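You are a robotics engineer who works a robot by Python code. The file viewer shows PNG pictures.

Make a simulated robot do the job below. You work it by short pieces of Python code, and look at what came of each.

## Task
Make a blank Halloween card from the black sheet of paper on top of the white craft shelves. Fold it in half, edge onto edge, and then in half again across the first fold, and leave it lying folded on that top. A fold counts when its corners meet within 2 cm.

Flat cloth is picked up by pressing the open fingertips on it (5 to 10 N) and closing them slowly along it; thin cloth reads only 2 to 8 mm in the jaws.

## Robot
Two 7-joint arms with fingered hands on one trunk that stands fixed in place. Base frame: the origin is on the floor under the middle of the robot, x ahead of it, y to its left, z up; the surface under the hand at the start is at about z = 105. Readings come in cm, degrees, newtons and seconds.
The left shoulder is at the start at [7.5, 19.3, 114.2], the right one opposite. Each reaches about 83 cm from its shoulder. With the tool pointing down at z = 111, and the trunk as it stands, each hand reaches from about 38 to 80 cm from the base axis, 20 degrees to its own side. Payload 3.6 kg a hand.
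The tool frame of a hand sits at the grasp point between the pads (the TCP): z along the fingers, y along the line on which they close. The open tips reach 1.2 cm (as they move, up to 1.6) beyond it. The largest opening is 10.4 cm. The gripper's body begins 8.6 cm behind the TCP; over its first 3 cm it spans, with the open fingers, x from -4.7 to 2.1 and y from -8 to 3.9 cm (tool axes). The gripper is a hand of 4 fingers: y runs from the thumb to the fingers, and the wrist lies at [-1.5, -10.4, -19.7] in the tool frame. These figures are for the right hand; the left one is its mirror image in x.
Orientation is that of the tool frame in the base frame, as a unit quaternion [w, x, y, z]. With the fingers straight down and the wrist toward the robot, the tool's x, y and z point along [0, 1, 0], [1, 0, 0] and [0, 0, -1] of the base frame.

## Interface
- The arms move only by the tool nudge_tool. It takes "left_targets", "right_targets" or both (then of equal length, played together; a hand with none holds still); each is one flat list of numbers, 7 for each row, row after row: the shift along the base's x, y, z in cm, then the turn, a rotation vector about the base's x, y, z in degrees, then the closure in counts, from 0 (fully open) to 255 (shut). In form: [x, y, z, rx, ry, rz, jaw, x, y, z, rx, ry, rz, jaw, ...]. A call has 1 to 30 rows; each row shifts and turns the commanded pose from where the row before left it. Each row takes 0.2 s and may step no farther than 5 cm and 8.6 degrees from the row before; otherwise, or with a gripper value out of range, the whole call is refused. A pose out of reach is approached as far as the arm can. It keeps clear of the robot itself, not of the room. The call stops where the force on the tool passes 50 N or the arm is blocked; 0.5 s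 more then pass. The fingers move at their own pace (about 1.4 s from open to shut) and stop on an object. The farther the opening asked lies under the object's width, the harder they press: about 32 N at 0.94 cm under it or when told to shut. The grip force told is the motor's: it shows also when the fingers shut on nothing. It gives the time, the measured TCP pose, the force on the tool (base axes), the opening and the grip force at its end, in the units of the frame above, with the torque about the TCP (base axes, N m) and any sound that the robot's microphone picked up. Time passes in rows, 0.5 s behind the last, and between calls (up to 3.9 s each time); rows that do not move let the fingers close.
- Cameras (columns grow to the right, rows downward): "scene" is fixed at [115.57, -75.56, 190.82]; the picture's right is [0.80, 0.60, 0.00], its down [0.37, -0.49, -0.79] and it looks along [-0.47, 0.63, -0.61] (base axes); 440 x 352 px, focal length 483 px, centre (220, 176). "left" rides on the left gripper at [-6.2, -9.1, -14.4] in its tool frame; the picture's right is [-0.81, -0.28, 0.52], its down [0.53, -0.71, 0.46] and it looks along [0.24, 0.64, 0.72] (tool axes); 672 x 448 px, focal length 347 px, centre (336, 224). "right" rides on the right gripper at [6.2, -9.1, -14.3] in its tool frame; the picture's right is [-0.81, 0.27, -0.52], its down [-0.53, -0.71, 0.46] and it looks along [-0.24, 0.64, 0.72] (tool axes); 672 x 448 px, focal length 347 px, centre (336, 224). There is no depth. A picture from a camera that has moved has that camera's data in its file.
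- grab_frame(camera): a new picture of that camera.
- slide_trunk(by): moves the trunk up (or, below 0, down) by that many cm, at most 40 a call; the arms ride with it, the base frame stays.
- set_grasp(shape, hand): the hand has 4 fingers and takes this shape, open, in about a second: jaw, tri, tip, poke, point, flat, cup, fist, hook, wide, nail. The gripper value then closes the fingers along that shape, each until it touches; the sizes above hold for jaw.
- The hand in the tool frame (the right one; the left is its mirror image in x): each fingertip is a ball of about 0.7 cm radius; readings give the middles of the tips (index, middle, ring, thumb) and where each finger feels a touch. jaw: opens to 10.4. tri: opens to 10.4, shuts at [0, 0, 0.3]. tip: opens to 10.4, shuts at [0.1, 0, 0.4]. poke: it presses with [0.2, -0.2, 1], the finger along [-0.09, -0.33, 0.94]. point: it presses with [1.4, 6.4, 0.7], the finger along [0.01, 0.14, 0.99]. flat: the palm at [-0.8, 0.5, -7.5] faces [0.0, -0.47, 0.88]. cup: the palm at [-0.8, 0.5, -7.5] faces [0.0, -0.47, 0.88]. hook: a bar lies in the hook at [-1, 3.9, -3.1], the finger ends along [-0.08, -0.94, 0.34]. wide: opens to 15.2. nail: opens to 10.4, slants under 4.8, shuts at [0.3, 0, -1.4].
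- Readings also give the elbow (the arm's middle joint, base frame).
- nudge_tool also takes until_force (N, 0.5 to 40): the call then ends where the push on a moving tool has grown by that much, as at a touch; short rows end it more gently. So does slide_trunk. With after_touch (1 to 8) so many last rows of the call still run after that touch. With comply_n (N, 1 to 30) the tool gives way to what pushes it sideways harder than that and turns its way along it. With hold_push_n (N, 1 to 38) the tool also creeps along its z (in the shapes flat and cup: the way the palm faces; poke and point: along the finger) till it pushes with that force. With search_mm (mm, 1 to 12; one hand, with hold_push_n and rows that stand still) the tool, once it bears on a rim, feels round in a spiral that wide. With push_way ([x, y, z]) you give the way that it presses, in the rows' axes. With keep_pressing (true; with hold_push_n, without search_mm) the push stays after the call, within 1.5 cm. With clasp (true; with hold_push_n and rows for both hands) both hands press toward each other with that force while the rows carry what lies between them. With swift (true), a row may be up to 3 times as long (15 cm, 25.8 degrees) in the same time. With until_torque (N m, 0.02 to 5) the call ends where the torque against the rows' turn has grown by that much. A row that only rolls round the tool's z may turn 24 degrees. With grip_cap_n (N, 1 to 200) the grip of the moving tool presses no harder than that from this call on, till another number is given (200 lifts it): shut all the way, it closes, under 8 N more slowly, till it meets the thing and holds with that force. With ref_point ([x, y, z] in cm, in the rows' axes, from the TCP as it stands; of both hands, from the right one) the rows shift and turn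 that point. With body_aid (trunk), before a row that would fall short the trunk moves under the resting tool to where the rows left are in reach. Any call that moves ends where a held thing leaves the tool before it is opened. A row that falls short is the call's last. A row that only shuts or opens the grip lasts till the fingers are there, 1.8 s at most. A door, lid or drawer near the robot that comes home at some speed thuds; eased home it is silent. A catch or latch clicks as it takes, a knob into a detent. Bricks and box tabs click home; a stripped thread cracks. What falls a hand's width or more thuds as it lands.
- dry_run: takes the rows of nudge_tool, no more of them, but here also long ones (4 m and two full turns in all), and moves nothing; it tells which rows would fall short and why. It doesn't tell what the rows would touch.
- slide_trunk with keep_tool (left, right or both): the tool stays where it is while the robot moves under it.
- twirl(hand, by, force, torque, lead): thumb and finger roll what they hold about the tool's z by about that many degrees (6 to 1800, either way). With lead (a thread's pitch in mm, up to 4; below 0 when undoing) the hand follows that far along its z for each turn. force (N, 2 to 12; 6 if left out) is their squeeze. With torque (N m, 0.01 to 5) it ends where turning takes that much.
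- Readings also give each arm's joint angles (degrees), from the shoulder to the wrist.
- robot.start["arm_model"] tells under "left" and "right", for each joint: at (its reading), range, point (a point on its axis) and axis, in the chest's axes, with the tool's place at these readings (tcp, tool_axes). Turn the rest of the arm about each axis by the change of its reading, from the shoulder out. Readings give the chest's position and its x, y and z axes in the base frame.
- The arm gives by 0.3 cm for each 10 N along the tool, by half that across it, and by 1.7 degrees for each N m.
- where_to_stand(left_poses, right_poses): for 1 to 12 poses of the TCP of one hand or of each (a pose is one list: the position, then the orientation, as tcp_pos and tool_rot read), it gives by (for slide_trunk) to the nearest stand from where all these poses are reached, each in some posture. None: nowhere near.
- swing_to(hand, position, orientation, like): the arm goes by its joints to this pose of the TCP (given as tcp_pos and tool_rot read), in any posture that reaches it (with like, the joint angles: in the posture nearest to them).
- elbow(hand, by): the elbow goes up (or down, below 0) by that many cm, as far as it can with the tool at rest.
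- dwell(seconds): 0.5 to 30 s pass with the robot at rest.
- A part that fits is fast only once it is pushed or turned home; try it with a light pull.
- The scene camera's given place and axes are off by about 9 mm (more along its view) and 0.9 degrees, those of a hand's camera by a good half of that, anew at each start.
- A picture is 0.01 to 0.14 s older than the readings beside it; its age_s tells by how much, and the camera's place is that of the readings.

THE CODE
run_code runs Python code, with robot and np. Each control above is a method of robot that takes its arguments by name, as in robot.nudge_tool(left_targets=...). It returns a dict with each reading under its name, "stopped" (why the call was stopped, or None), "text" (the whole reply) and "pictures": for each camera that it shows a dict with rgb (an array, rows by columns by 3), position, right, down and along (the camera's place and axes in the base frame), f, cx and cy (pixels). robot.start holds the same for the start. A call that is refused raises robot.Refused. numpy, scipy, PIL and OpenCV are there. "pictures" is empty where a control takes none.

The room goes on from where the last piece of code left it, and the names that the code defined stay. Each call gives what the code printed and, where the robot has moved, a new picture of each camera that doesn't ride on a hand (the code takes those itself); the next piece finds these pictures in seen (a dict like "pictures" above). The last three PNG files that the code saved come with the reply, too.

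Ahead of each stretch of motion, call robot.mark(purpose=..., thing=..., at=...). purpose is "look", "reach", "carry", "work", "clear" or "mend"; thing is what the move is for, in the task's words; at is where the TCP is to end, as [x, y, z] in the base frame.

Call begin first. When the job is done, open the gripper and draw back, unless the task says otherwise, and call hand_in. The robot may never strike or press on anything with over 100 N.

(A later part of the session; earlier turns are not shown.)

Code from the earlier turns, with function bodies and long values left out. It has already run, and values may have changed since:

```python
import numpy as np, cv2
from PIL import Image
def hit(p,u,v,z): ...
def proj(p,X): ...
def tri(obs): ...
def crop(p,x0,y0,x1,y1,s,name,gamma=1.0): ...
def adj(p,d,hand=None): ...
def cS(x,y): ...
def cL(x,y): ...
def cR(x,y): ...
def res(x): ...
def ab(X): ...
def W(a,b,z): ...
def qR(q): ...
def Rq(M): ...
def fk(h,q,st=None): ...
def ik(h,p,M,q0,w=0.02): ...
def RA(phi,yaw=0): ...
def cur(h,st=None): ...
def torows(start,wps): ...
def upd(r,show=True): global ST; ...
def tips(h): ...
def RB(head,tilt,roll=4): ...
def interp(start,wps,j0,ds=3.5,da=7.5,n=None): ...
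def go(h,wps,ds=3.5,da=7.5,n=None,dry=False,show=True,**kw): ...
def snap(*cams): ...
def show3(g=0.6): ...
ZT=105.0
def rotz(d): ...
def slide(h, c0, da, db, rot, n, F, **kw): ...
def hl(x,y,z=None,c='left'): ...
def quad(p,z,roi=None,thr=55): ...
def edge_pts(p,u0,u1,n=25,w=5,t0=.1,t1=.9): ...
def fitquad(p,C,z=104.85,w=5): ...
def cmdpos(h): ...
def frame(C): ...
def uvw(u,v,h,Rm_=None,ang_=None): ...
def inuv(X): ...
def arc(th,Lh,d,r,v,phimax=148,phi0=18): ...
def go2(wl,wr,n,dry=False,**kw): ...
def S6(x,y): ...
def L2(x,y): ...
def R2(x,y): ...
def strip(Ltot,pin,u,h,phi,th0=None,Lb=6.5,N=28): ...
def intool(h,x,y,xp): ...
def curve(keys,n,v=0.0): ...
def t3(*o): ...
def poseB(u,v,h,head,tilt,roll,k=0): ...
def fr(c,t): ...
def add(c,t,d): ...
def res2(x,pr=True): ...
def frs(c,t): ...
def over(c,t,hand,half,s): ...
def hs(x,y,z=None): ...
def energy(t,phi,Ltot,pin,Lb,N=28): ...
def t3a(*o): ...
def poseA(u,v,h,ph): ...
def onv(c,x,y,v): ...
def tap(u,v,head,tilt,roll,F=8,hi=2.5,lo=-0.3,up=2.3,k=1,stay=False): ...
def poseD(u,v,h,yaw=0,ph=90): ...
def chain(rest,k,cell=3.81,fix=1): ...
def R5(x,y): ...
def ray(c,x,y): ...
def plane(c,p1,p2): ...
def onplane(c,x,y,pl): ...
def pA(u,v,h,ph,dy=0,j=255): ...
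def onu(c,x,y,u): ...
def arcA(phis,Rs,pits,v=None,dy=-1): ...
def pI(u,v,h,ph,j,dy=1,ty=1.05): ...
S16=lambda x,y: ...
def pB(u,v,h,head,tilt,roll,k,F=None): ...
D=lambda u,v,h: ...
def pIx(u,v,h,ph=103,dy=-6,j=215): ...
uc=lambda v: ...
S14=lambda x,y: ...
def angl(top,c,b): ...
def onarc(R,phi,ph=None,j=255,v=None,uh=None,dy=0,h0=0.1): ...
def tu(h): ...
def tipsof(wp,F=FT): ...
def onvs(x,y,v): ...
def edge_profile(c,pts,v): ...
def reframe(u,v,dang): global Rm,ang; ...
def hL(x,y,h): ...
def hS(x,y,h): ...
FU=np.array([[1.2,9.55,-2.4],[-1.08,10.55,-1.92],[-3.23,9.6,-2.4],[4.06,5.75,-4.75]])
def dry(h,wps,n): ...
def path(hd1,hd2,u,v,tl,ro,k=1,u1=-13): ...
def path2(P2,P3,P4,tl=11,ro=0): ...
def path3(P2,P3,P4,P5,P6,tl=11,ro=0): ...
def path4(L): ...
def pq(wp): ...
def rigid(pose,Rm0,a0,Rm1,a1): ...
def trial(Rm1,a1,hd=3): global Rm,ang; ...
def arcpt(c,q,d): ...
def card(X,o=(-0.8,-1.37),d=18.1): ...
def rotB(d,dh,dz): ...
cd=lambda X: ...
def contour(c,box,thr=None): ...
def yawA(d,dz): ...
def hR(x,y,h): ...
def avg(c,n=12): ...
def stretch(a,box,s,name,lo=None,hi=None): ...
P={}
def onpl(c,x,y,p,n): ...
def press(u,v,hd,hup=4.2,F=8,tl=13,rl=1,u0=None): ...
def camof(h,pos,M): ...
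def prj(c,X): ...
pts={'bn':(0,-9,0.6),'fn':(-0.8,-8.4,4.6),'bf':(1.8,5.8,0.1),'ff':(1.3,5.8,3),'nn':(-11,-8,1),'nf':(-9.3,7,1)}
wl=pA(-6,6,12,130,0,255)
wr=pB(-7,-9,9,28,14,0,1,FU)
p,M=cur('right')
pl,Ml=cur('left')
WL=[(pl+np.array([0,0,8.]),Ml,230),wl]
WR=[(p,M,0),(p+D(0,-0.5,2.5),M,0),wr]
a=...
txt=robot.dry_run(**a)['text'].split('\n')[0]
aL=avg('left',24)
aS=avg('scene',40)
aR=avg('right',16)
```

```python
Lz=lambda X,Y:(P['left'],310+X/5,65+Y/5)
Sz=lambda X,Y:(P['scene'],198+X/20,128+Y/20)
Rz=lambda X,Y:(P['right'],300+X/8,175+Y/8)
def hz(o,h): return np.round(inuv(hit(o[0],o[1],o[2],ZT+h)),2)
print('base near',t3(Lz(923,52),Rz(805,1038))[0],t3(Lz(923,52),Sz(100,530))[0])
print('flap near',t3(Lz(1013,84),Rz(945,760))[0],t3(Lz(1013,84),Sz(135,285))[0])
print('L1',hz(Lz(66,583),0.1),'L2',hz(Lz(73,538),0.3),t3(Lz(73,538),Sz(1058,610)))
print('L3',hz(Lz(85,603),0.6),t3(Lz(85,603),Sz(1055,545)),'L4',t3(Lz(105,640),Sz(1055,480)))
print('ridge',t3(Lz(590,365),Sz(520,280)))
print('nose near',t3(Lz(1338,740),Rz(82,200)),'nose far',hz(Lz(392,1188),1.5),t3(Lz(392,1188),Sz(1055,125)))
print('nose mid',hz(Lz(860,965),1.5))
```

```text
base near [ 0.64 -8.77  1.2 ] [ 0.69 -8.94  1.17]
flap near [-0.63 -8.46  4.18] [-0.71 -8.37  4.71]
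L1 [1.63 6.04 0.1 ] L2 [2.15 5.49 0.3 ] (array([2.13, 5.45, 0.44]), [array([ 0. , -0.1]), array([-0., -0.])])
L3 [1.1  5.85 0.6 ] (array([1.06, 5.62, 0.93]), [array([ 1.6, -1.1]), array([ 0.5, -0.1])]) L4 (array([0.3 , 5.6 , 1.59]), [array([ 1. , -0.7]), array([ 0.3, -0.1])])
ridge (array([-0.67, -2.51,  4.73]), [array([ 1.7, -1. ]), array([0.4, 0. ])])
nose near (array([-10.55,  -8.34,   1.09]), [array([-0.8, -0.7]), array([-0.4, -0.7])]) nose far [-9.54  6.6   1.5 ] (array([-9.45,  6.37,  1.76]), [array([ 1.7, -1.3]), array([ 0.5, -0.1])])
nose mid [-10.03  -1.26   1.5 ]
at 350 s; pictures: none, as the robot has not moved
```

```python
import time,os
print(os.cpu_count())
for m in ['numba','jax','torch','mujoco','cffi']:
    try: __import__(m);print(m,'ok')
    except Exception as e: print(m,'no')
reframe(1.15,-1.4,-4.2)
def onvz(o,v):
    O,d=ray(*o);o2=inuv(O);d2=inuv(O+d)-o2;return o2+d2*(v-o2[1])/d2[1]
def onuz(o,u):
    O,d=ray(*o);o2=inuv(O);d2=inuv(O+d)-o2;return o2+d2*(u-o2[0])/d2[0]
print('base near',t3(Lz(923,52),Rz(805,1038))[0],'flap near',t3(Lz(1013,84),Sz(135,285))[0],'nose near',t3(Lz(1338,740),Rz(82,200))[0])
print('L1',hz(Lz(66,583),0.1),'L2',hz(Lz(73,538),0.4),'L3',hz(Lz(85,603),0.9),'L4',hz(Lz(105,640),1.6),'nose far',hz(Lz(392,1188),1.7))
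for X,Y in [(805,1038),(450,652),(130,295),(88,240),(80,200),(95,168),(150,143),(220,138),(255,158),(320,230),(380,305),(520,405),(925,798),(945,760)]:
    print((X,Y),np.round(onvz(Rz(X,Y),-7.4),2),np.round(onvz(Rz(X,Y),-7.0),2))
print('near edge from top')
for X,Y,h in [(1013,84,4.6),(1120,300,3.8),(1200,450,3.2),(1240,540,3.0),(1335,715,2)]: print(hz(Lz(X,Y),h))
print('far edge from top')
for X,Y,h in [(105,640,1.6),(215,870,2),(320,1090,2.5),(350,1140,2.3),(392,1188,1.5)]: print(hz(Lz(X,Y),h))
```

```text
2
numba no
jax no
torch no
mujoco ok
cffi no
[16.4  48.58] -11.559999999999999
base near [ 0.03 -7.38  1.2 ] flap near [-1.34 -7.09  4.71] nose near [-11.16  -7.78   1.09]
L1 [-0.06  7.46  0.1 ] L2 [0.48 6.92 0.4 ] L3 [-0.62  7.16  0.9 ] L4 [-1.37  7.01  1.6 ] nose far [-11.19   7.15   1.7 ]
(805, 1038) [-0.03 -7.4   1.2 ] [ 0.   -7.    0.93]
(450, 652) [-5.08 -7.4   0.83] [-5.13 -7.    0.56]
(130, 295) [-10.15  -7.4    0.53] [-10.29  -7.     0.26]
(88, 240) [-10.91  -7.4    0.56] [-11.07  -7.     0.28]
(80, 200) [-11.26  -7.4    0.8 ] [-11.43  -7.     0.53]
(95, 168) [-11.36  -7.4    1.21] [-11.52  -7.     0.94]
(150, 143) [-11.05  -7.4    1.93] [-11.21  -7.     1.68]
(220, 138) [-10.49  -7.4    2.62] [-10.64  -7.     2.38]
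(255, 158) [-10.06  -7.4    2.78] [-10.2   -7.     2.55]
(320, 230) [-9.04 -7.4   2.83] [-9.17 -7.    2.59]
(380, 305) [-8.06 -7.4   2.8 ] [-8.17 -7.    2.57]
(520, 405) [-6.34 -7.4   3.29] [-6.42 -7.    3.06]
(925, 798) [-1.09 -7.4   3.89] [-1.08 -7.    3.67]
(945, 760) [-1.24 -7.4   4.3 ] [-1.23 -7.    4.09]
near edge from top
[-1.32 -7.03  4.6 ]
[-4.29 -7.17  3.8 ]
[-6.51 -7.34  3.2 ]
[-7.82 -7.31  3.  ]
[-10.67  -7.62   2.  ]
far edge from top
[-1.37  7.01  1.6 ]
[-5.41  7.14  2.  ]
[-9.14  7.23  2.5 ]
[-10.08   7.24   2.3 ]
[-11.25   7.2    1.5 ]
at 350 s; pictures: none, as the robot has not moved
```

```python
import scipy.sparse as sp, scipy.linalg as sla
class Sheet:
    def __init__(s,alt=0,Lg=7.5,nx=13,ny=17,cu=1.908,cv=1.875,th=0.15):
        s.nx,s.ny,s.cu,s.cv,s.th=nx,ny,cu,cv,th;s.mi=nx//2;s.mj=ny//2
        I=lambda i,j:i*ny+j;s.I=I
        s.ij=np.array([(i,j) for i in range(nx) for j in range(ny)]);s.X0=s.ij*[cu,cv]
        T=[]
        for i in range(nx-1):
            for j in range(ny-1):
                a,b,c,d=I(i,j),I(i+1,j),I(i+1,j+1),I(i,j+1)
                fl=((i+j)%2 if alt==1 else (0 if alt==0 else 1))
                T+= [(a,b,c),(a,c,d)] if not fl else [(a,b,d),(b,c,d)]
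        s.T=np.array(T);ed={}
        for t in T:
            for k in range(3): ed[(t[k],t[(k+1)%3])]=t[(k+2)%3]
        s.E=np.array(sorted({tuple(sorted(e)) for e in ed}));s.L0=np.linalg.norm(s.X0[s.E[:,0]]-s.X0[s.E[:,1]],axis=1)
        s.H=np.array([(a,b,ed[(a,b)],ed[(b,a)]) for a,b in s.E if (a,b) in ed and (b,a) in ed])
        l=np.linalg.norm(s.X0[s.H[:,0]]-s.X0[s.H[:,1]],axis=1);s.kb=l**2/(cu*cv)
        m=np.zeros(nx*ny);np.add.at(m,s.T.ravel(),cu*cv/6);s.w=m/Lg**3
        s.t0=np.zeros(len(s.H));a,b=s.ij[s.H[:,0]],s.ij[s.H[:,1]]
        s.isU=a[:,0]==b[:,0];s.isV=a[:,1]==b[:,1];s.hm=(a+b)/2
        tc=s.ij[s.T].mean(1);prs=[]
        for v,(i,j) in enumerate(s.ij):
            if j!=s.mj:
                jm=2*s.mj-j;ok=(abs(tc[:,0]-i)<1.7)&(abs(tc[:,1]-jm)<1.7)&((tc[:,1]-s.mj)*(j-s.mj)<0)
                if i!=s.mi: ok&=((tc[:,0]-s.mi)*(i-s.mi)>0)
                elif j<s.mj: ok&=False
                prs+=[(v,t,1,s.th) for t in np.nonzero(ok)[0]]
            if j>=s.mj and i!=s.mi:
                im=2*s.mi-i;ok=(abs(tc[:,0]-im)<2.7)&(abs(tc[:,1]-j)<1.7)&(tc[:,1]>s.mj)&((tc[:,0]-s.mi)*(i-s.mi)<0)
                prs+=[(v,t,-1,s.th) for t in np.nonzero(ok)[0]]
        s.PR=np.array(prs);s.pv=s.PR[:,0].astype(int);s.pt=s.T[s.PR[:,1].astype(int)]
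        s.pins=[];s.balls=[];s.ks=400.;s.kc=60.
    def setU(s,i,deg,half=None,vr=(0,99)):
        d=abs(s.hm[:,1]-s.mj);out=s.hm[:,1]<s.mj;m=s.isU&(s.hm[:,0]==i)&(d>=vr[0])&(d<=vr[1])
        if half!='in': s.t0[m&out]=np.radians(deg)
        if half!='out': s.t0[m&~out]=-np.radians(deg)
    def setV(s,j,deg,ur=(0,99)):
        s.t0[s.isV&(s.hm[:,1]==j)&(s.hm[:,0]>=ur[0])&(s.hm[:,0]<=ur[1])]=np.radians(deg)
    def init(s):
        x=np.zeros((len(s.ij),3))
        for v,(i,j) in enumerate(s.ij):
            d=abs(j-s.mj);k=i-s.mi;inn=j>s.mj;e=0.2*(d>0)*(1 if inn else -1)
            if k<0: u=-s.mi*s.cu+(-k)*s.cu;z=0.3+e
            elif k==0: u=-s.mi*s.cu+0.3+e;z=0.9
            else: u=-s.mi*s.cu+k*s.cu-0.1;z=2.0-e
            x[v]=(u,-7.5+d*s.cv,z)
        s.x=x;s.xa=x.copy()
    def ang(s,x,g=False):
        a,b,c,d=[x[s.H[:,k]] for k in range(4)];e=b-a;le=np.linalg.norm(e,axis=1)[:,None]
        n1=np.cross(e,c-a);n2=np.cross(d-a,e);A1=(n1**2).sum(1)[:,None];A2=(n2**2).sum(1)[:,None]
        th=np.arctan2(-(np.cross(n1,n2)*e/le).sum(1),(n1*n2).sum(1))
        if not g: return th
        gc=n1/A1*le;gd=n2/A2*le;t1=((c-a)*e).sum(1)[:,None]/le**2;t2=((d-a)*e).sum(1)[:,None]/le**2
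        return th,np.stack([-(1-t1)*gc-(1-t2)*gd,-t1*gc-t2*gd,gc,gd],1)
    def res(s,x,g=False):
        R=[];J=[]
        def add(r,idx=None,G=None):
            R.append(r)
            if g:
                n,k=idx.shape;J.append(sp.csr_matrix((G.ravel(),(np.repeat(np.arange(n),3*k),(idx[:,:,None]*3+np.arange(3)).ravel())),shape=(n,x.size)))
        d=x[s.E[:,1]]-x[s.E[:,0]];l=np.linalg.norm(d,axis=1);q=s.ks**.5;n=d/l[:,None]
        add(q*(l-s.L0),s.E,q*np.stack([-n,n],1))
        o=s.ang(x,g);th=o[0] if g else o;q=s.kb**.5
        add(q*((th-s.t0+np.pi)%(2*np.pi)-np.pi),s.H,q[:,None,None]*o[1] if g else None)
        q=s.kc**.5;m=np.nonzero(x[:,2]<0.1)[0]
        add(q*(x[m,2]-0.1),m[:,None],q*np.tile([0,0,1.],(len(m),1,1)))
        p=x[s.pv];a,b,c=[x[s.pt[:,k]] for k in range(3)];N=np.cross(b-a,c-a);A=np.linalg.norm(N,axis=1);n=N/A[:,None]
        dd=((p-a)*n).sum(1)*s.PR[:,2]-s.PR[:,3];m=np.nonzero((dd<0)&(dd>-1.2))[0]
        p,a,b,c,n,A,dd=p[m],a[m],b[m],c[m],n[m],A[m],dd[m]
        wa=(np.cross(b-p,c-p)*n).sum(1)/A;wb=(np.cross(c-p,a-p)*n).sum(1)/A;wc=1-wa-wb
        f=np.clip((np.minimum(np.minimum(wa,wb),wc)+0.25)/0.25,0,1);f=f*f*(3-2*f)
        if getattr(s,'fz',None) is not None and not g:
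            ff=np.zeros(len(s.pv));ff[m]=f;f=np.where(s.fz[m]>=0,s.fz[m],f)
        if g: s.fz=-np.ones(len(s.pv));s.fz[m]=f
        sg=(s.PR[m,2]*q*f*0.5)[:,None]*n
        add(q*f*0.5*dd,np.c_[s.pv[m],s.pt[m]],np.stack([sg,-wa[:,None]*sg,-wb[:,None]*sg,-wc[:,None]*sg],1))
        for v,X,k in s.pins:
            k=np.array(k,float)*np.ones(3);add(k**.5*(x[v]-X),np.full((3,1),v),np.diag(k**.5)[:,None,:])
        r=np.concatenate(R);E=0.5*r@r+s.w@x[:,2]
        return (E,r,sp.vstack(J)) if g else E
    def solve(s,it=150,Y=None,lam=0.05):
        x=s.x
        for k in range(it):
            E,r,J=s.res(x,True);g=J.T@r;g[2::3]+=s.w;Hs=(J.T@J).toarray()
            for _ in range(8):
                dx=-sla.cho_solve(sla.cho_factor(Hs+lam*np.eye(len(g)),check_finite=False),g,check_finite=False).reshape(-1,3)
                mx=abs(dx).max()
                if mx>0.25: dx*=0.25/mx
                E2=s.res(x+dx)
                if E2<E: lam=max(lam/2,2e-4);break
                lam*=4
            else: break
            x=x+dx
            if Y is not None:
                e=(s.ang(x)-s.t0+np.pi)%(2*np.pi)-np.pi;s.t0=s.t0+np.sign(e)*np.maximum(abs(e)-np.radians(Y),0)
            if mx<3e-4 and lam<0.02: break
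        s.x=x;return k,E
    def rep(s):
        x=s.x;I=s.I;n=s.nx-1;m=s.ny-1;L=[x[I(0,0)],x[I(0,m)],x[I(n,m)],x[I(n,0)]];d=lambda a,b:round(float(np.linalg.norm(a-b)),2)
        bn,fn=x[I(0,s.mj)],x[I(n,s.mj)]
        return 'far 12 %s 34 %s 14 %s 23 %s 24 %s | h %s du4 %.2f | near %s h %.1f %.1f du %.1f | top %.1f'%(d(L[0],L[1]),d(L[2],L[3]),d(L[0],L[3]),d(L[1],L[2]),d(L[1],L[3]),np.round([l[2] for l in L],1),L[3][0]-L[0][0],d(bn,fn),bn[2],fn[2],fn[0]-bn[0],x[:,2].max())
S=Sheet();S.init();th,G=S.ang(S.x,True);x2=S.x.copy();x2[S.H[300,2],2]+=1e-5;print((S.ang(x2)[300]-th[300])/1e-5,G[300,2,2])
print(np.round(np.degrees(th[S.isU&(S.hm[:,0]==6)])),np.round(np.degrees(th[S.isV&(S.hm[:,1]==8)])))
t=time.time();S.setV(8,115);S.setU(6,115);S.setU(7,50);S.pins=[(S.I(2,3),S.x[S.I(2,3)].copy(),[.1,.1,0]),(S.I(2,6),S.x[S.I(2,6)].copy(),[.1,0,0])]
print(S.solve(200),time.time()-t,S.rep())
```

```text
0.6799090360086079 0.6799066086115543
[ 119.  119.  119.  119.  119.  119.  119.  120. -125. -130. -130. -130.
 -130. -130. -130. -130.] [168. 168. 168. 168. 168. 172. 171. 168. 168. 168. 168. 168.]
(17, np.float64(8.15574973548703)) 0.35364413261413574 far 12 0.72 34 2.4 14 3.19 23 0.9 24 3.2 | h [0.1 0.4 1.  3. ] du4 -1.27 | near 3.63 h 0.5 3.9 du -1.1 | top 4.1
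at 350 s; pictures: none, as the robot has not moved
```

```python
def relax(S,n=400,Y=None,mu=0.02):
    # damped Gauss-Newton without line search (overdamped dynamics)
    x=S.x;N=x.size
    for k in range(n):
        E,r,J=S.res(x,True);g=J.T@r;g[2::3]+=S.w
        lam=mu*(1 if k<n*0.8 else 5)
        dx=-sp.linalg.spsolve((J.T@J+lam*sp.eye(N)).tocsc(),g).reshape(-1,3)
        mx=abs(dx).max()
        if mx>0.06: dx*=0.06/mx
        x=x+dx*(0.7 if k<n*0.8 else 0.4)
        if Y is not None:
            e=(S.ang(x)-S.t0+np.pi)%(2*np.pi)-np.pi;S.t0=S.t0+np.sign(e)*np.maximum(abs(e)-np.radians(Y),0)
    S.x=x;return round(E,3),round(mx,4)
import scipy.sparse.linalg
from PIL import ImageDraw
def draw(Ss,name='m.png'):
    im=Image.new('RGB',(1350,200*len(Ss)),'white');d=ImageDraw.Draw(im)
    for k,S in enumerate(Ss):
        x=S.x.reshape(S.nx,S.ny,3);y0=200*k+180;sc=25
        def pl(pts,x0,col): d.line([(x0+p[0]*sc,y0-p[1]*sc) for p in pts],fill=col,width=2)
        pl(x[:,8][:,[0,2]],330,'black');pl(x[:,5][:,[0,2]],330,'red');pl(x[:,11][:,[0,2]],330,'blue')
        pl(x[:,0][:,[0,2]],700,'red');pl(x[:,16][:,[0,2]],700,'blue')
        pl(x[0][:,[1,2]],1000,'green');pl(x[12][:,[1,2]],1000,'purple');pl(x[6][:,[1,2]],1000,'gray');d.line([(0,y0),(1350,y0)],fill='lightgray')
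    im.save(name)
def mk(sets,alt=0,Lg=7.5,n=200):
    S=Sheet(alt,Lg);S.init();S.setV(8,115);S.setU(6,115)
    for s_ in sets: (S.setU if s_[0]=='u' else S.setV)(*s_[1:])
    S.pins=[(S.I(2,3),S.x[S.I(2,3)].copy(),[.1,.1,0]),(S.I(2,6),S.x[S.I(2,6)].copy(),[.1,0,0])]
    e=relax(S,n,mu=0.004);print(sets,alt,Lg,e,'\n    ',S.rep());return S
t=time.time()
Ss=[mk([('u',7,50)],0,7.5),mk([('u',7,50)],1,7.5),mk([('u',7,50)],0,6),mk([('u',7,65)],0,6)]
print(time.time()-t);draw(Ss)
```

```text
[('u', 7, 50)] 0 7.5 (np.float64(8.156), np.float64(0.0)) 
     far 12 0.72 34 2.4 14 3.19 23 0.9 24 3.2 | h [0.1 0.4 1.  3. ] du4 -1.27 | near 3.63 h 0.5 3.9 du -1.1 | top 4.1
[('u', 7, 50)] 1 7.5 (np.float64(8.512), np.float64(0.0)) 
     far 12 0.82 34 2.58 14 3.21 23 0.77 24 3.15 | h [0.1 0.5 0.8 3.1] du4 -1.06 | near 3.94 h 0.4 4.2 du -1.1 | top 4.5
[('u', 7, 50)] 0 6 (np.float64(9.805), np.float64(0.0)) 
     far 12 0.59 34 1.49 14 1.73 23 0.69 24 2.01 | h [0.1 0.2 0.4 1.5] du4 -1.05 | near 3.03 h 0.3 3.2 du -0.9 | top 3.2
[('u', 7, 65)] 0 6 (np.float64(9.501), np.float64(0.0)) 
     far 12 0.52 34 1.55 14 1.92 23 0.84 24 2.19 | h [0.1 0.2 0.4 1.5] du4 -1.34 | near 3.06 h 0.4 3.2 du -1.1 | top 3.2
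9.969548225402832
at 350 s; pictures: m.png
```

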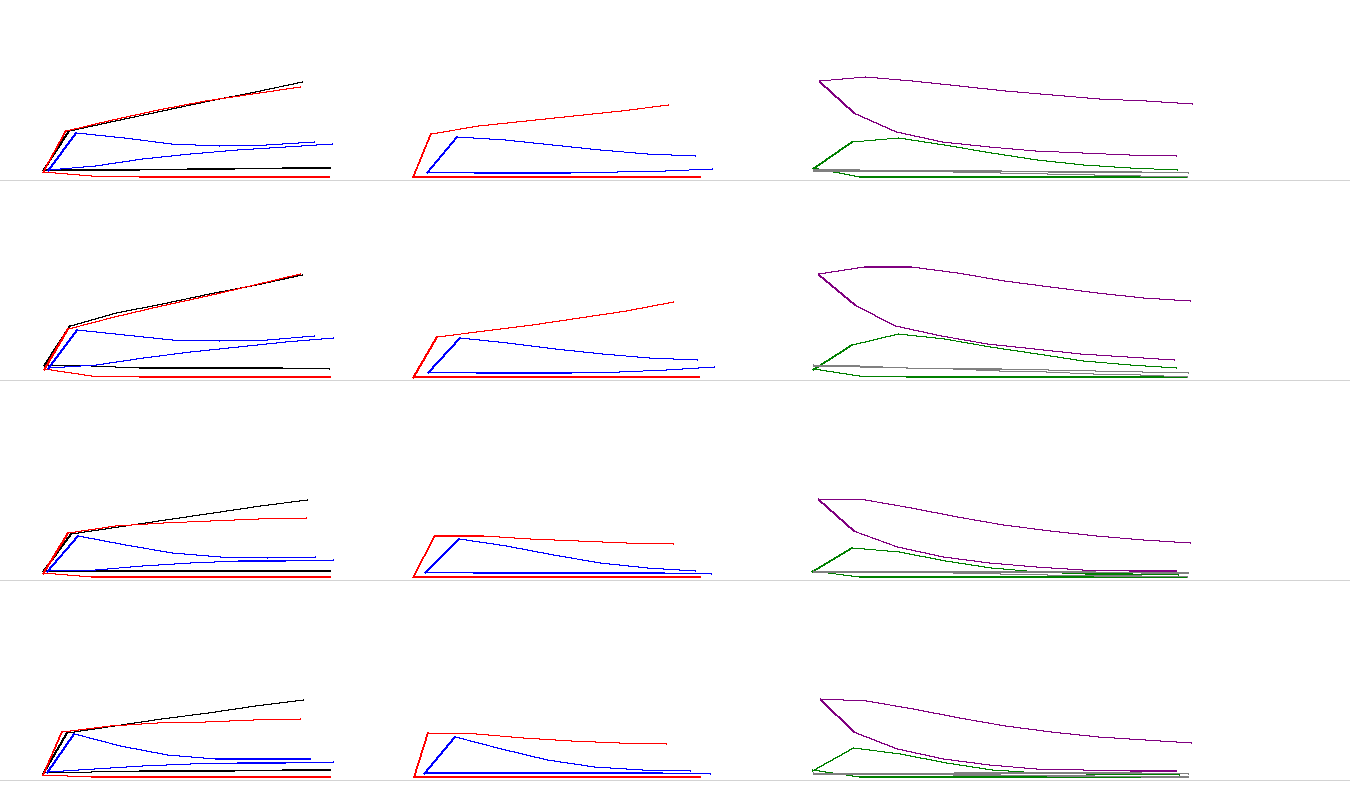

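```python
t=time.time()
Ss=[mk([('u',7,65),('v',8,100)],0,7,120),mk([('u',7,65)],0,7,120),mk([('u',7,65),('u',5,35)],0,7,120),mk([('u',7,65),('u',5,65)],0,7,120),mk([('u',7,65),('u',4,35)],0,7,120),mk([('u',5,65)],0,7,120),mk([],0,7,300),mk([('u',7,65),('u',8,30)],0,7,120)]
print(time.time()-t);draw(Ss)
```

```text
[('u', 7, 65), ('v', 8, 100)] 0 7 (np.float64(10.596), np.float64(0.0002)) 
     far 12 0.67 34 2.62 14 3.0 23 0.89 24 3.16 | h [0.1 0.3 0.4 2.7] du4 -1.47 | near 3.55 h 0.6 3.9 du -1.3 | top 4.1
[('u', 7, 65)] 0 7 (np.float64(8.343), np.float64(0.0002)) 
     far 12 0.58 34 2.18 14 2.56 23 0.88 24 2.76 | h [0.1 0.2 0.4 2.2] du4 -1.40 | near 3.36 h 0.4 3.6 du -1.2 | top 3.6
[('u', 7, 65), ('u', 5, 35)] 0 7 (np.float64(9.22), np.float64(0.0001)) 
     far 12 0.51 34 1.71 14 1.9 23 0.54 24 2.07 | h [0.1 0.2 0.4 1.8] du4 -0.88 | near 2.9 h 0.4 3.2 du -0.6 | top 3.2
[('u', 7, 65), ('u', 5, 65)] 0 7 (np.float64(11.003), np.float64(0.0005)) 
     far 12 0.56 34 1.28 14 1.24 23 0.19 24 1.39 | h [0.1 0.2 0.3 1.3] du4 -0.28 | near 2.67 h 0.3 3.0 du -0.1 | top 3.0
[('u', 7, 65), ('u', 4, 35)] 0 7 (np.float64(9.902), np.float64(0.0001)) 
     far 12 0.43 34 1.84 14 2.15 23 0.64 24 2.28 | h [0.1 0.2 0.4 1.9] du4 -1.06 | near 2.98 h 0.5 3.3 du -0.6 | top 3.3
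[('u', 5, 65)] 0 7 (np.float64(9.941), np.float64(0.0013)) 
     far 12 1.06 34 1.45 14 2.29 23 0.76 24 1.82 | h [0.1 0.5 0.9 2.2] du4 0.89 | near 3.3 h 0.3 3.5 du 0.8 | top 3.8
[] 0 7 (np.float64(10.559), np.float64(0.0028)) 
     far 12 0.8 34 2.72 14 11.24 23 9.02 24 11.17 | h [0.1 0.5 8.8 9.9] du4 -5.52 | near 11.04 h 0.5 10.0 du -5.5 | top 10.3
[('u', 7, 65), ('u', 8, 30)] 0 7 (np.float64(9.234), np.float64(0.0006)) 
     far 12 0.5 34 2.01 14 2.69 23 1.24 24 2.92 | h [0.1 0.2 0.4 2. ] du4 -1.84 | near 3.2 h 0.5 3.4 du -1.2 | top 3.4
11.65829849243164
at 350 s; pictures: m.png
```

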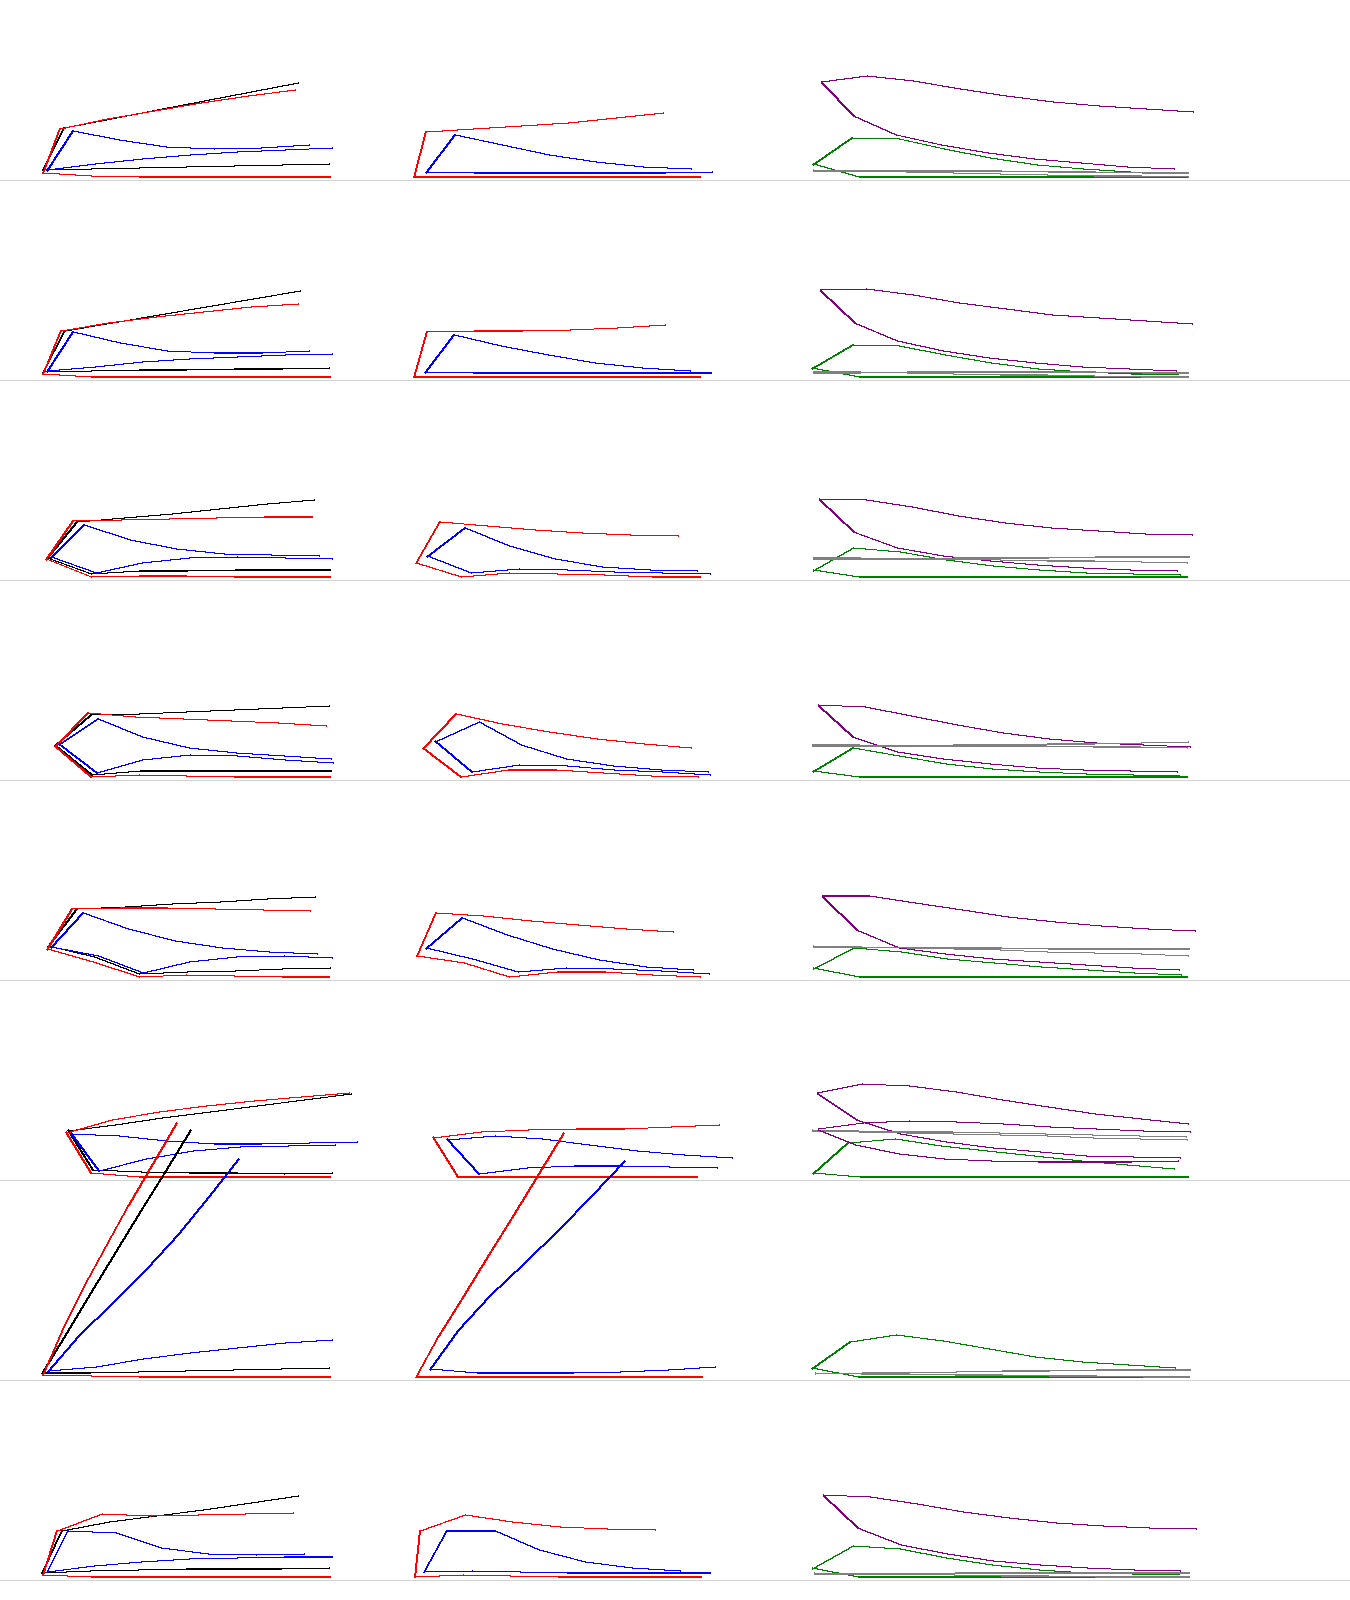

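```python
from scipy.spatial import cKDTree
import copy
def cpt(p,a,b,c):
    # closest point on triangles, barycentric
    ab_,ac=b-a,c-a;ap=p-a
    d00=(ab_*ab_).sum(1);d01=(ab_*ac).sum(1);d11=(ac*ac).sum(1);d20=(ap*ab_).sum(1);d21=(ap*ac).sum(1);den=d00*d11-d01**2
    v=(d11*d20-d01*d21)/den;w=(d00*d21-d01*d20)/den;Wt=np.stack([1-v-w,v,w],1);ins=(Wt>=0).all(1)
    best=np.full(len(p),1e9);Wb=np.zeros_like(Wt)
    for k,(q0,q1) in enumerate([(a,b),(b,c),(c,a)]):
        e=q1-q0;t=np.clip(((p-q0)*e).sum(1)/(e*e).sum(1),0,1);d=((q0+t[:,None]*e-p)**2).sum(1);m=d<best;best[m]=d[m]
        ww=np.zeros_like(Wt);ww[:,k]=1-t;ww[:,(k+1)%3]=t;Wb[m]=ww[m]
    Wb[ins]=Wt[ins];return Wb
class Sheet2(Sheet):
    def prep(s):
        n=len(s.ij);ax=s.E
        s.SP=np.r_[np.c_[np.arange(n),np.arange(n)],ax];s.SM=s.ij[s.SP].mean(1);s.TM=s.ij[s.T].astype(float)
        z=np.zeros((len(s.SP)*len(s.T),1));ii,tt=np.divmod(np.arange(len(z)),len(s.T))
        p=np.c_[s.SM[ii],z];a,b,c=[np.c_[s.TM[tt,k],z] for k in range(3)];Wt=cpt(p,a,b,c)
        s.MD=np.linalg.norm(Wt[:,:1]*a+Wt[:,1:2]*b+Wt[:,2:]*c-p,axis=1).reshape(len(s.SP),len(s.T))
        s.mp=[];s.balls=[];s.kc=150.
    def mat(s,i,j):
        z=np.zeros((len(s.T),1));p=np.tile([i,j,0.],(len(s.T),1));a,b,c=[np.c_[s.TM[:,k],z] for k in range(3)];Wt=cpt(p,a,b,c)
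        t=np.argmin(np.linalg.norm(Wt[:,:1]*a+Wt[:,1:2]*b+Wt[:,2:]*c-p,axis=1));return s.T[t],Wt[t]
    def at(s,m): return m[1]@s.x[m[0]]
    def res(s,x,g=True):
        R=[];J=[]
        def add(r,idx,G):
            R.append(r);n,k=idx.shape;J.append(sp.csr_matrix((G.ravel(),(np.repeat(np.arange(n),3*k),(idx[:,:,None]*3+np.arange(3)).ravel())),shape=(n,x.size)))
        d=x[s.E[:,1]]-x[s.E[:,0]];l=np.linalg.norm(d,axis=1);q=s.ks**.5;n=d/l[:,None]
        add(q*(l-s.L0),s.E,q*np.stack([-n,n],1))
        th,G=s.ang(x,True);q=s.kb**.5
        add(q*((th-s.t0+np.pi)%(2*np.pi)-np.pi),s.H,q[:,None,None]*G)
        q=s.kc**.5;m=np.nonzero(x[:,2]<0.1)[0]
        add(q*(x[m,2]-0.1),m[:,None],q*np.tile([0,0,1.],(len(m),1,1)))
        Pp=x[s.SP].mean(1);C=x[s.T].mean(1)
        M=cKDTree(Pp).sparse_distance_matrix(cKDTree(C),1.55,output_type='ndarray');ii,tt=M['i'],M['j'];k=s.MD[ii,tt]>0.95;ii,tt=ii[k],tt[k]
        Nn=np.cross(x[s.T[:,1]]-x[s.T[:,0]],x[s.T[:,2]]-x[s.T[:,0]]);Nn/=np.linalg.norm(Nn,axis=1)[:,None]
        k=abs(((Pp[ii]-C[tt])*Nn[tt]).sum(1))<s.th;ii,tt=ii[k],tt[k]
        a,b,c=[x[s.T[tt,k]] for k in range(3)];Wt=cpt(Pp[ii],a,b,c);dv=Pp[ii]-(Wt[:,:1]*a+Wt[:,1:2]*b+Wt[:,2:]*c);d=np.linalg.norm(dv,axis=1)
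        m=(d<s.th)&(d>1e-6);n=dv[m]/d[m,None]*q*0.5;Wt=Wt[m]
        add(q*0.5*(d[m]-s.th),np.c_[s.SP[ii[m]],s.T[tt[m]]],np.stack([n/2,n/2,-Wt[:,:1]*n,-Wt[:,1:2]*n,-Wt[:,2:]*n],1))
        s.F=[]
        for cb,rb in s.balls:
            tt=np.nonzero(np.linalg.norm(C-cb,axis=1)<rb+1.6)[0]
            a,b,c=[x[s.T[tt,k]] for k in range(3)];p=np.tile(cb,(len(tt),1));Wt=cpt(p,a,b,c);dv=Wt[:,:1]*a+Wt[:,1:2]*b+Wt[:,2:]*c-p;d=np.linalg.norm(dv,axis=1)
            m=d<rb;n=dv[m]/d[m,None]*q;Wt=Wt[m]
            add(q*(d[m]-rb),s.T[tt[m]],np.stack([Wt[:,k:k+1]*n for k in range(3)],1));s.F.append((n*q*(d[m]-rb)[:,None]).sum(0))
        for m,X,k in s.mp:
            k=(np.array(k,float)*np.ones(3))**.5;add(k*(m[1]@x[m[0]]-X),np.tile(m[0],(3,1)),np.diag(k)[:,None,:]*m[1][None,:,None])
        r=np.concatenate(R);return 0.5*r@r+s.w@x[:,2],r,sp.vstack(J)
def step(S,Y,lam=0.01,cap=0.05):
    E,r,J=S.res(S.x,True);g=J.T@r;g[2::3]+=S.w
    dx=-sp.linalg.spsolve((J.T@J+lam*sp.eye(S.x.size)).tocsc(),g).reshape(-1,3)*0.8
    mx=abs(dx).max()
    if mx>cap: dx*=cap/mx
    S.x=S.x+dx
    if Y:
        e=(S.ang(S.x)-S.t0+np.pi)%(2*np.pi)-np.pi;S.t0=S.t0+np.sign(e)*np.maximum(abs(e)-np.radians(Y),0)
    return mx
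def to2(S):
    T=copy.deepcopy(S);T.__class__=Sheet2;T.prep();return T
def free(T): T.balls=[];T.mp=[(T.mat(2,3),T.at(T.mat(2,3)),[.1,.1,0]),(T.mat(2,6),T.at(T.mat(2,6)),[.1,0,0])]
def sets(T,rows=(3,4,5,6,7,8)):
    for i in rows:
        a=np.degrees(T.t0[T.isU&(T.hm[:,0]==i)]);print('   i',i,'outer near>far',np.round(a[:8][::-1]).astype(int),'inner',np.round(-a[8:]).astype(int))
t=time.time()
Ss=[mk([('u',6,105),('u',7,75),('v',8,105)],0,6.5,120),
    mk([('u',6,105),('u',7,75),('v',8,105),('u',5,105,None,(4,8)),('u',6,75,None,(4,8))],0,6.5,120),
    mk([('u',6,105),('u',7,75),('v',8,105),('u',5,50,None,(4,8))],0,6.5,120),
    mk([('u',6,105),('u',7,75),('v',8,105),('u',5,50,'out',(5,8))],0,6.5,120),
    mk([('u',6,75),('u',7,75),('v',8,105),('u',5,105)],0,6.5,120),
    mk([('u',6,105),('u',7,75),('v',8,105),('u',6,75,None,(6,8))],0,6.5,120)]
T0=to2(Ss[0]);free(T0)
for k in range(100): mx=step(T0,None)
print(mx,T0.rep(),time.time()-t);draw(Ss+[T0])
```

```text
[('u', 6, 105), ('u', 7, 75), ('v', 8, 105)] 0 6.5 (np.float64(10.503), np.float64(0.0007)) 
     far 12 0.56 34 2.55 14 3.05 23 1.11 24 3.28 | h [0.1 0.2 0.4 2.5] du4 -1.86 | near 3.54 h 0.6 3.8 du -1.5 | top 3.9
[('u', 6, 105), ('u', 7, 75), ('v', 8, 105), ('u', 5, 105, None, (4, 8)), ('u', 6, 75, None, (4, 8))] 0 6.5 (np.float64(16.034), np.float64(0.0015)) 
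     far 12 0.23 34 3.03 14 2.95 23 1.37 24 2.83 | h [0.4 0.5 0.5 3.2] du4 -0.48 | near 3.19 h 0.5 3.4 du -1.2 | top 3.6
[('u', 6, 105), ('u', 7, 75), ('v', 8, 105), ('u', 5, 50, None, (4, 8))] 0 6.5 (np.float64(11.978), np.float64(0.0004)) 
     far 12 0.5 34 2.36 14 2.68 23 0.84 24 2.78 | h [0.1 0.2 0.4 2.5] du4 -1.29 | near 3.36 h 0.4 3.5 du -1.4 | top 3.6
[('u', 6, 105), ('u', 7, 75), ('v', 8, 105), ('u', 5, 50, 'out', (5, 8))] 0 6.5 (np.float64(11.408), np.float64(0.0005)) 
     far 12 0.6 34 2.32 14 2.78 23 1.08 24 3.06 | h [0.1 0.2 0.4 2.3] du4 -1.67 | near 3.47 h 0.5 3.7 du -1.4 | top 3.8
[('u', 6, 75), ('u', 7, 75), ('v', 8, 105), ('u', 5, 105)] 0 6.5 (np.float64(14.02), np.float64(0.0025)) 
     far 12 0.28 34 1.78 14 1.36 23 1.53 24 1.18 | h [0.1 0.2 0.2 1.3] du4 0.53 | near 2.8 h 0.5 3.1 du 1.0 | top 3.4
[('u', 6, 105), ('u', 7, 75), ('v', 8, 105), ('u', 6, 75, None, (6, 8))] 0 6.5 (np.float64(10.931), np.float64(0.0018)) 
     far 12 0.57 34 3.21 14 3.91 23 1.39 24 4.13 | h [0.1 0.3 0.4 3.1] du4 -2.41 | near 3.68 h 0.6 3.9 du -1.5 | top 4.1
0.0001693677069503154 far 12 0.76 34 2.89 14 3.25 23 1.07 24 3.58 | h [0.1 0.3 0.4 2.7] du4 -1.93 | near 4.09 h 0.5 4.2 du -1.7 | top 4.3 6.978236436843872
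at 350 s; pictures: m.png
```

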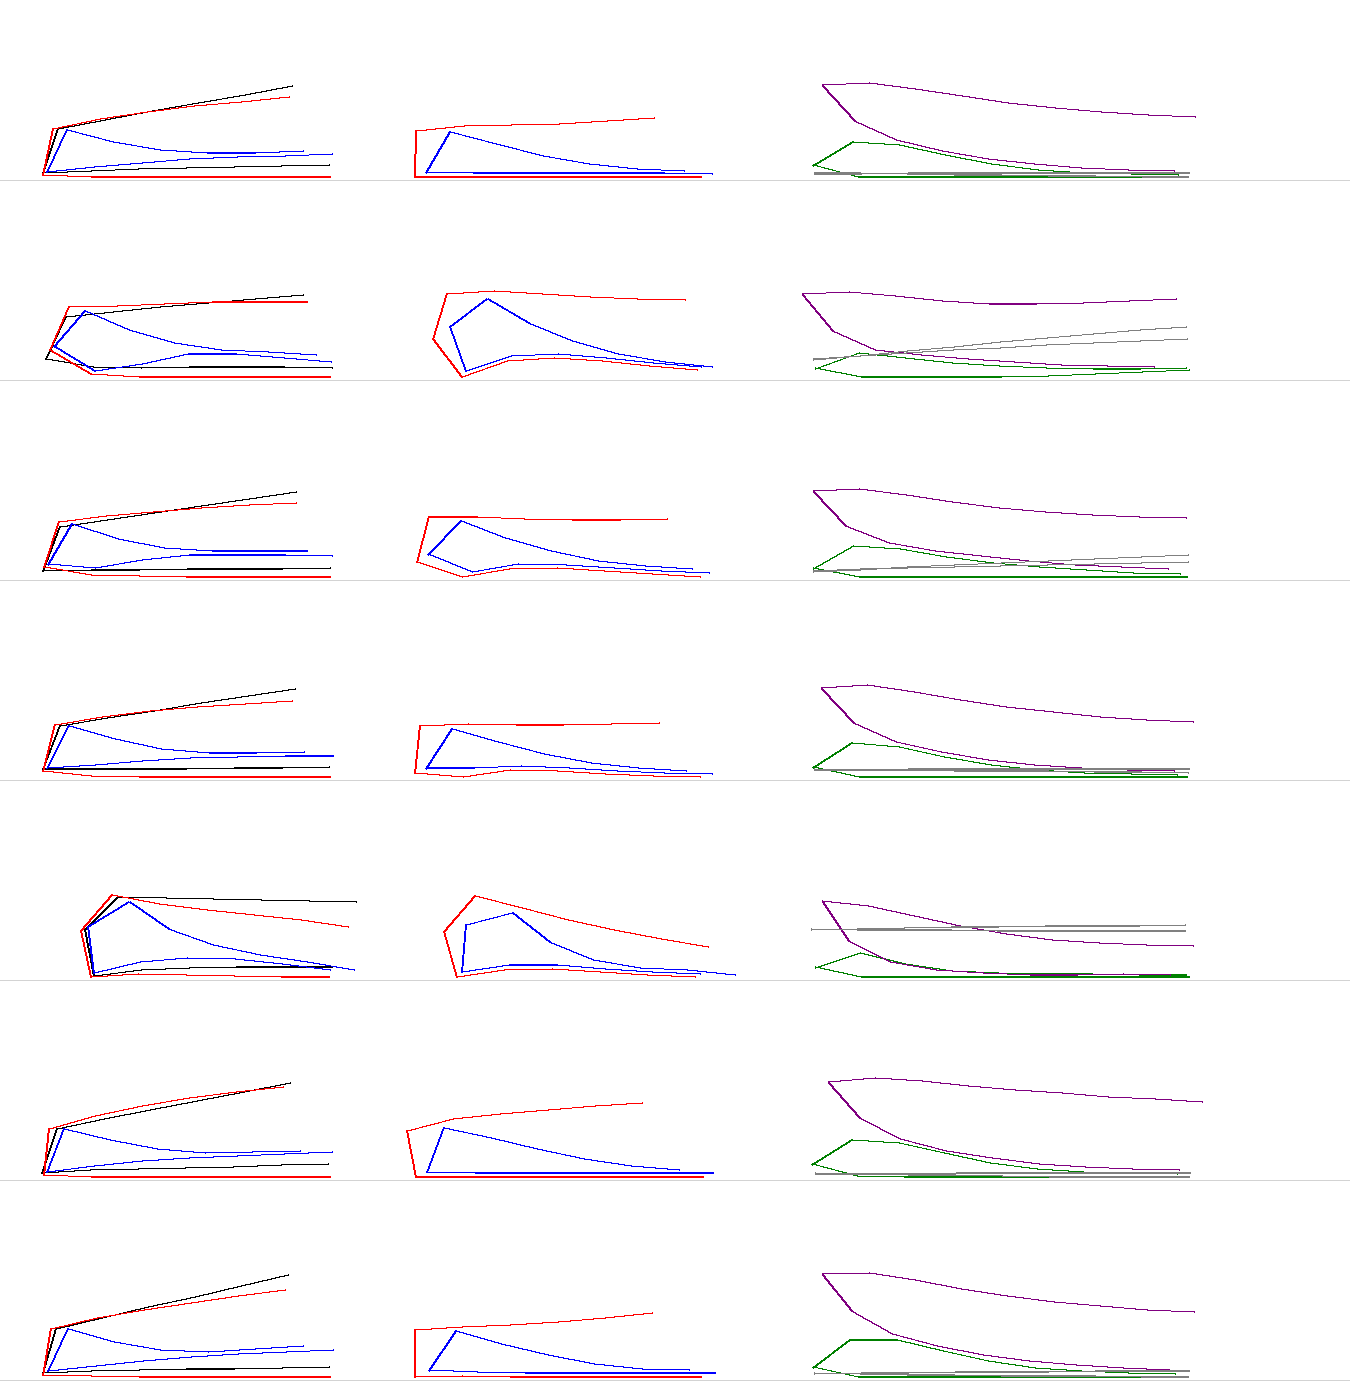

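```python
for nm,u,pp in [('L4',-1.55,[(135,285),(300,283),(520,283),(560,335),(640,372),(760,412),(880,450),(960,470),(1055,482)]),('L3',-0.7,[(140,350),(200,400),(240,440),(280,455),(510,468),(600,490),(700,515),(800,530),(1050,545)]),('L2',0.35,[(110,510),(180,490),(250,465),(350,465),(470,490),(580,545),(660,570),(800,580)]),('L1',0,[(100,535),(150,552),(230,572),(330,597),(1040,597)])]:
    print(nm,[np.round(onuz(Sz(X,Y),u)[1:],1).tolist() for X,Y in pp])
b=[('u',7,65)]
Ss=[mk(b,0,7,100),mk(b+[('v',8,75,(0,6))],0,7,100),mk(b+[('v',8,75,(6,12))],0,7,100),mk(b+[('v',8,80)],0,6,100),mk(b+[('v',8,115)],0,6,100),mk(b+[('v',8,80),('v',5,30,(8,12))],0,7,100),mk(b+[('v',5,30,(8,12))],0,7,100),mk(b+[('u',5,50,None,(0,4))],0,7,100)]
draw(Ss)
```

```text
L4 [[-7.2, 4.6], [-4.7, 4.7], [-1.4, 4.8], [-0.8, 3.9], [0.5, 3.2], [2.3, 2.6], [4.1, 1.9], [5.4, 1.6], [6.8, 1.4]]
L3 [[-7.1, 4.0], [-6.2, 3.1], [-5.6, 2.4], [-5.0, 2.1], [-1.5, 2.0], [-0.1, 1.6], [1.4, 1.2], [3.0, 1.0], [6.8, 0.8]]
L2 [[-7.5, 1.8], [-6.4, 2.2], [-5.4, 2.7], [-3.8, 2.7], [-2.0, 2.3], [-0.4, 1.3], [0.9, 0.9], [3.0, 0.8]]
L1 [[-7.7, 1.1], [-6.9, 0.8], [-5.7, 0.4], [-4.2, 0.0], [6.6, 0.3]]
[('u', 7, 65)] 0 7 (np.float64(8.343), np.float64(0.0009)) 
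     far 12 0.58 34 2.18 14 2.55 23 0.88 24 2.76 | h [0.1 0.2 0.4 2.2] du4 -1.40 | near 3.36 h 0.4 3.6 du -1.2 | top 3.6
[('u', 7, 65), ('v', 8, 75, (0, 6))] 0 7 (np.float64(12.192), np.float64(0.0068)) 
     far 12 0.88 34 2.29 14 3.06 23 0.96 24 3.05 | h [0.1 0.6 0.9 2.8] du4 -1.43 | near 3.72 h 1.0 4.4 du -1.4 | top 4.4
[('u', 7, 65), ('v', 8, 75, (6, 12))] 0 7 (np.float64(11.662), np.float64(0.0139)) 
     far 12 0.58 34 3.34 14 3.67 23 0.85 24 3.81 | h [0.1 0.2 0.4 3.3] du4 -1.70 | near 3.67 h 0.4 3.8 du -1.3 | top 4.5
[('u', 7, 65), ('v', 8, 80)] 0 6 (np.float64(15.908), np.float64(0.0068)) 
     far 12 0.72 34 2.32 14 2.59 23 0.85 24 2.88 | h [0.1 0.2 0.4 2.3] du4 -1.39 | near 3.45 h 0.7 3.9 du -1.3 | top 4.3
[('u', 7, 65), ('v', 8, 115)] 0 6 (np.float64(9.501), np.float64(0.0015)) 
     far 12 0.52 34 1.55 14 1.92 23 0.84 24 2.19 | h [0.1 0.2 0.4 1.5] du4 -1.34 | near 3.06 h 0.4 3.2 du -1.1 | top 3.2
[('u', 7, 65), ('v', 8, 80), ('v', 5, 30, (8, 12))] 0 7 (np.float64(14.676), np.float64(0.1139)) 
     far 12 0.73 34 3.42 14 3.88 23 0.9 24 3.94 | h [0.1 0.4 0.5 3.6] du4 -1.62 | near 3.77 h 0.8 4.3 du -1.4 | top 5.3
[('u', 7, 65), ('v', 5, 30, (8, 12))] 0 7 (np.float64(8.597), np.float64(0.0022)) 
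     far 12 0.56 34 2.68 14 3.08 23 0.92 24 3.22 | h [0.1 0.2 0.4 2.8] du4 -1.43 | near 3.35 h 0.4 3.6 du -1.2 | top 4.1
[('u', 7, 65), ('u', 5, 50, None, (0, 4))] 0 7 (np.float64(9.766), np.float64(0.0011)) 
     far 12 0.53 34 1.68 14 2.03 23 0.78 24 2.31 | h [0.1 0.2 0.4 1.6] du4 -1.24 | near 3.1 h 0.5 3.4 du -0.6 | top 3.4
at 350 s; pictures: m.png
```

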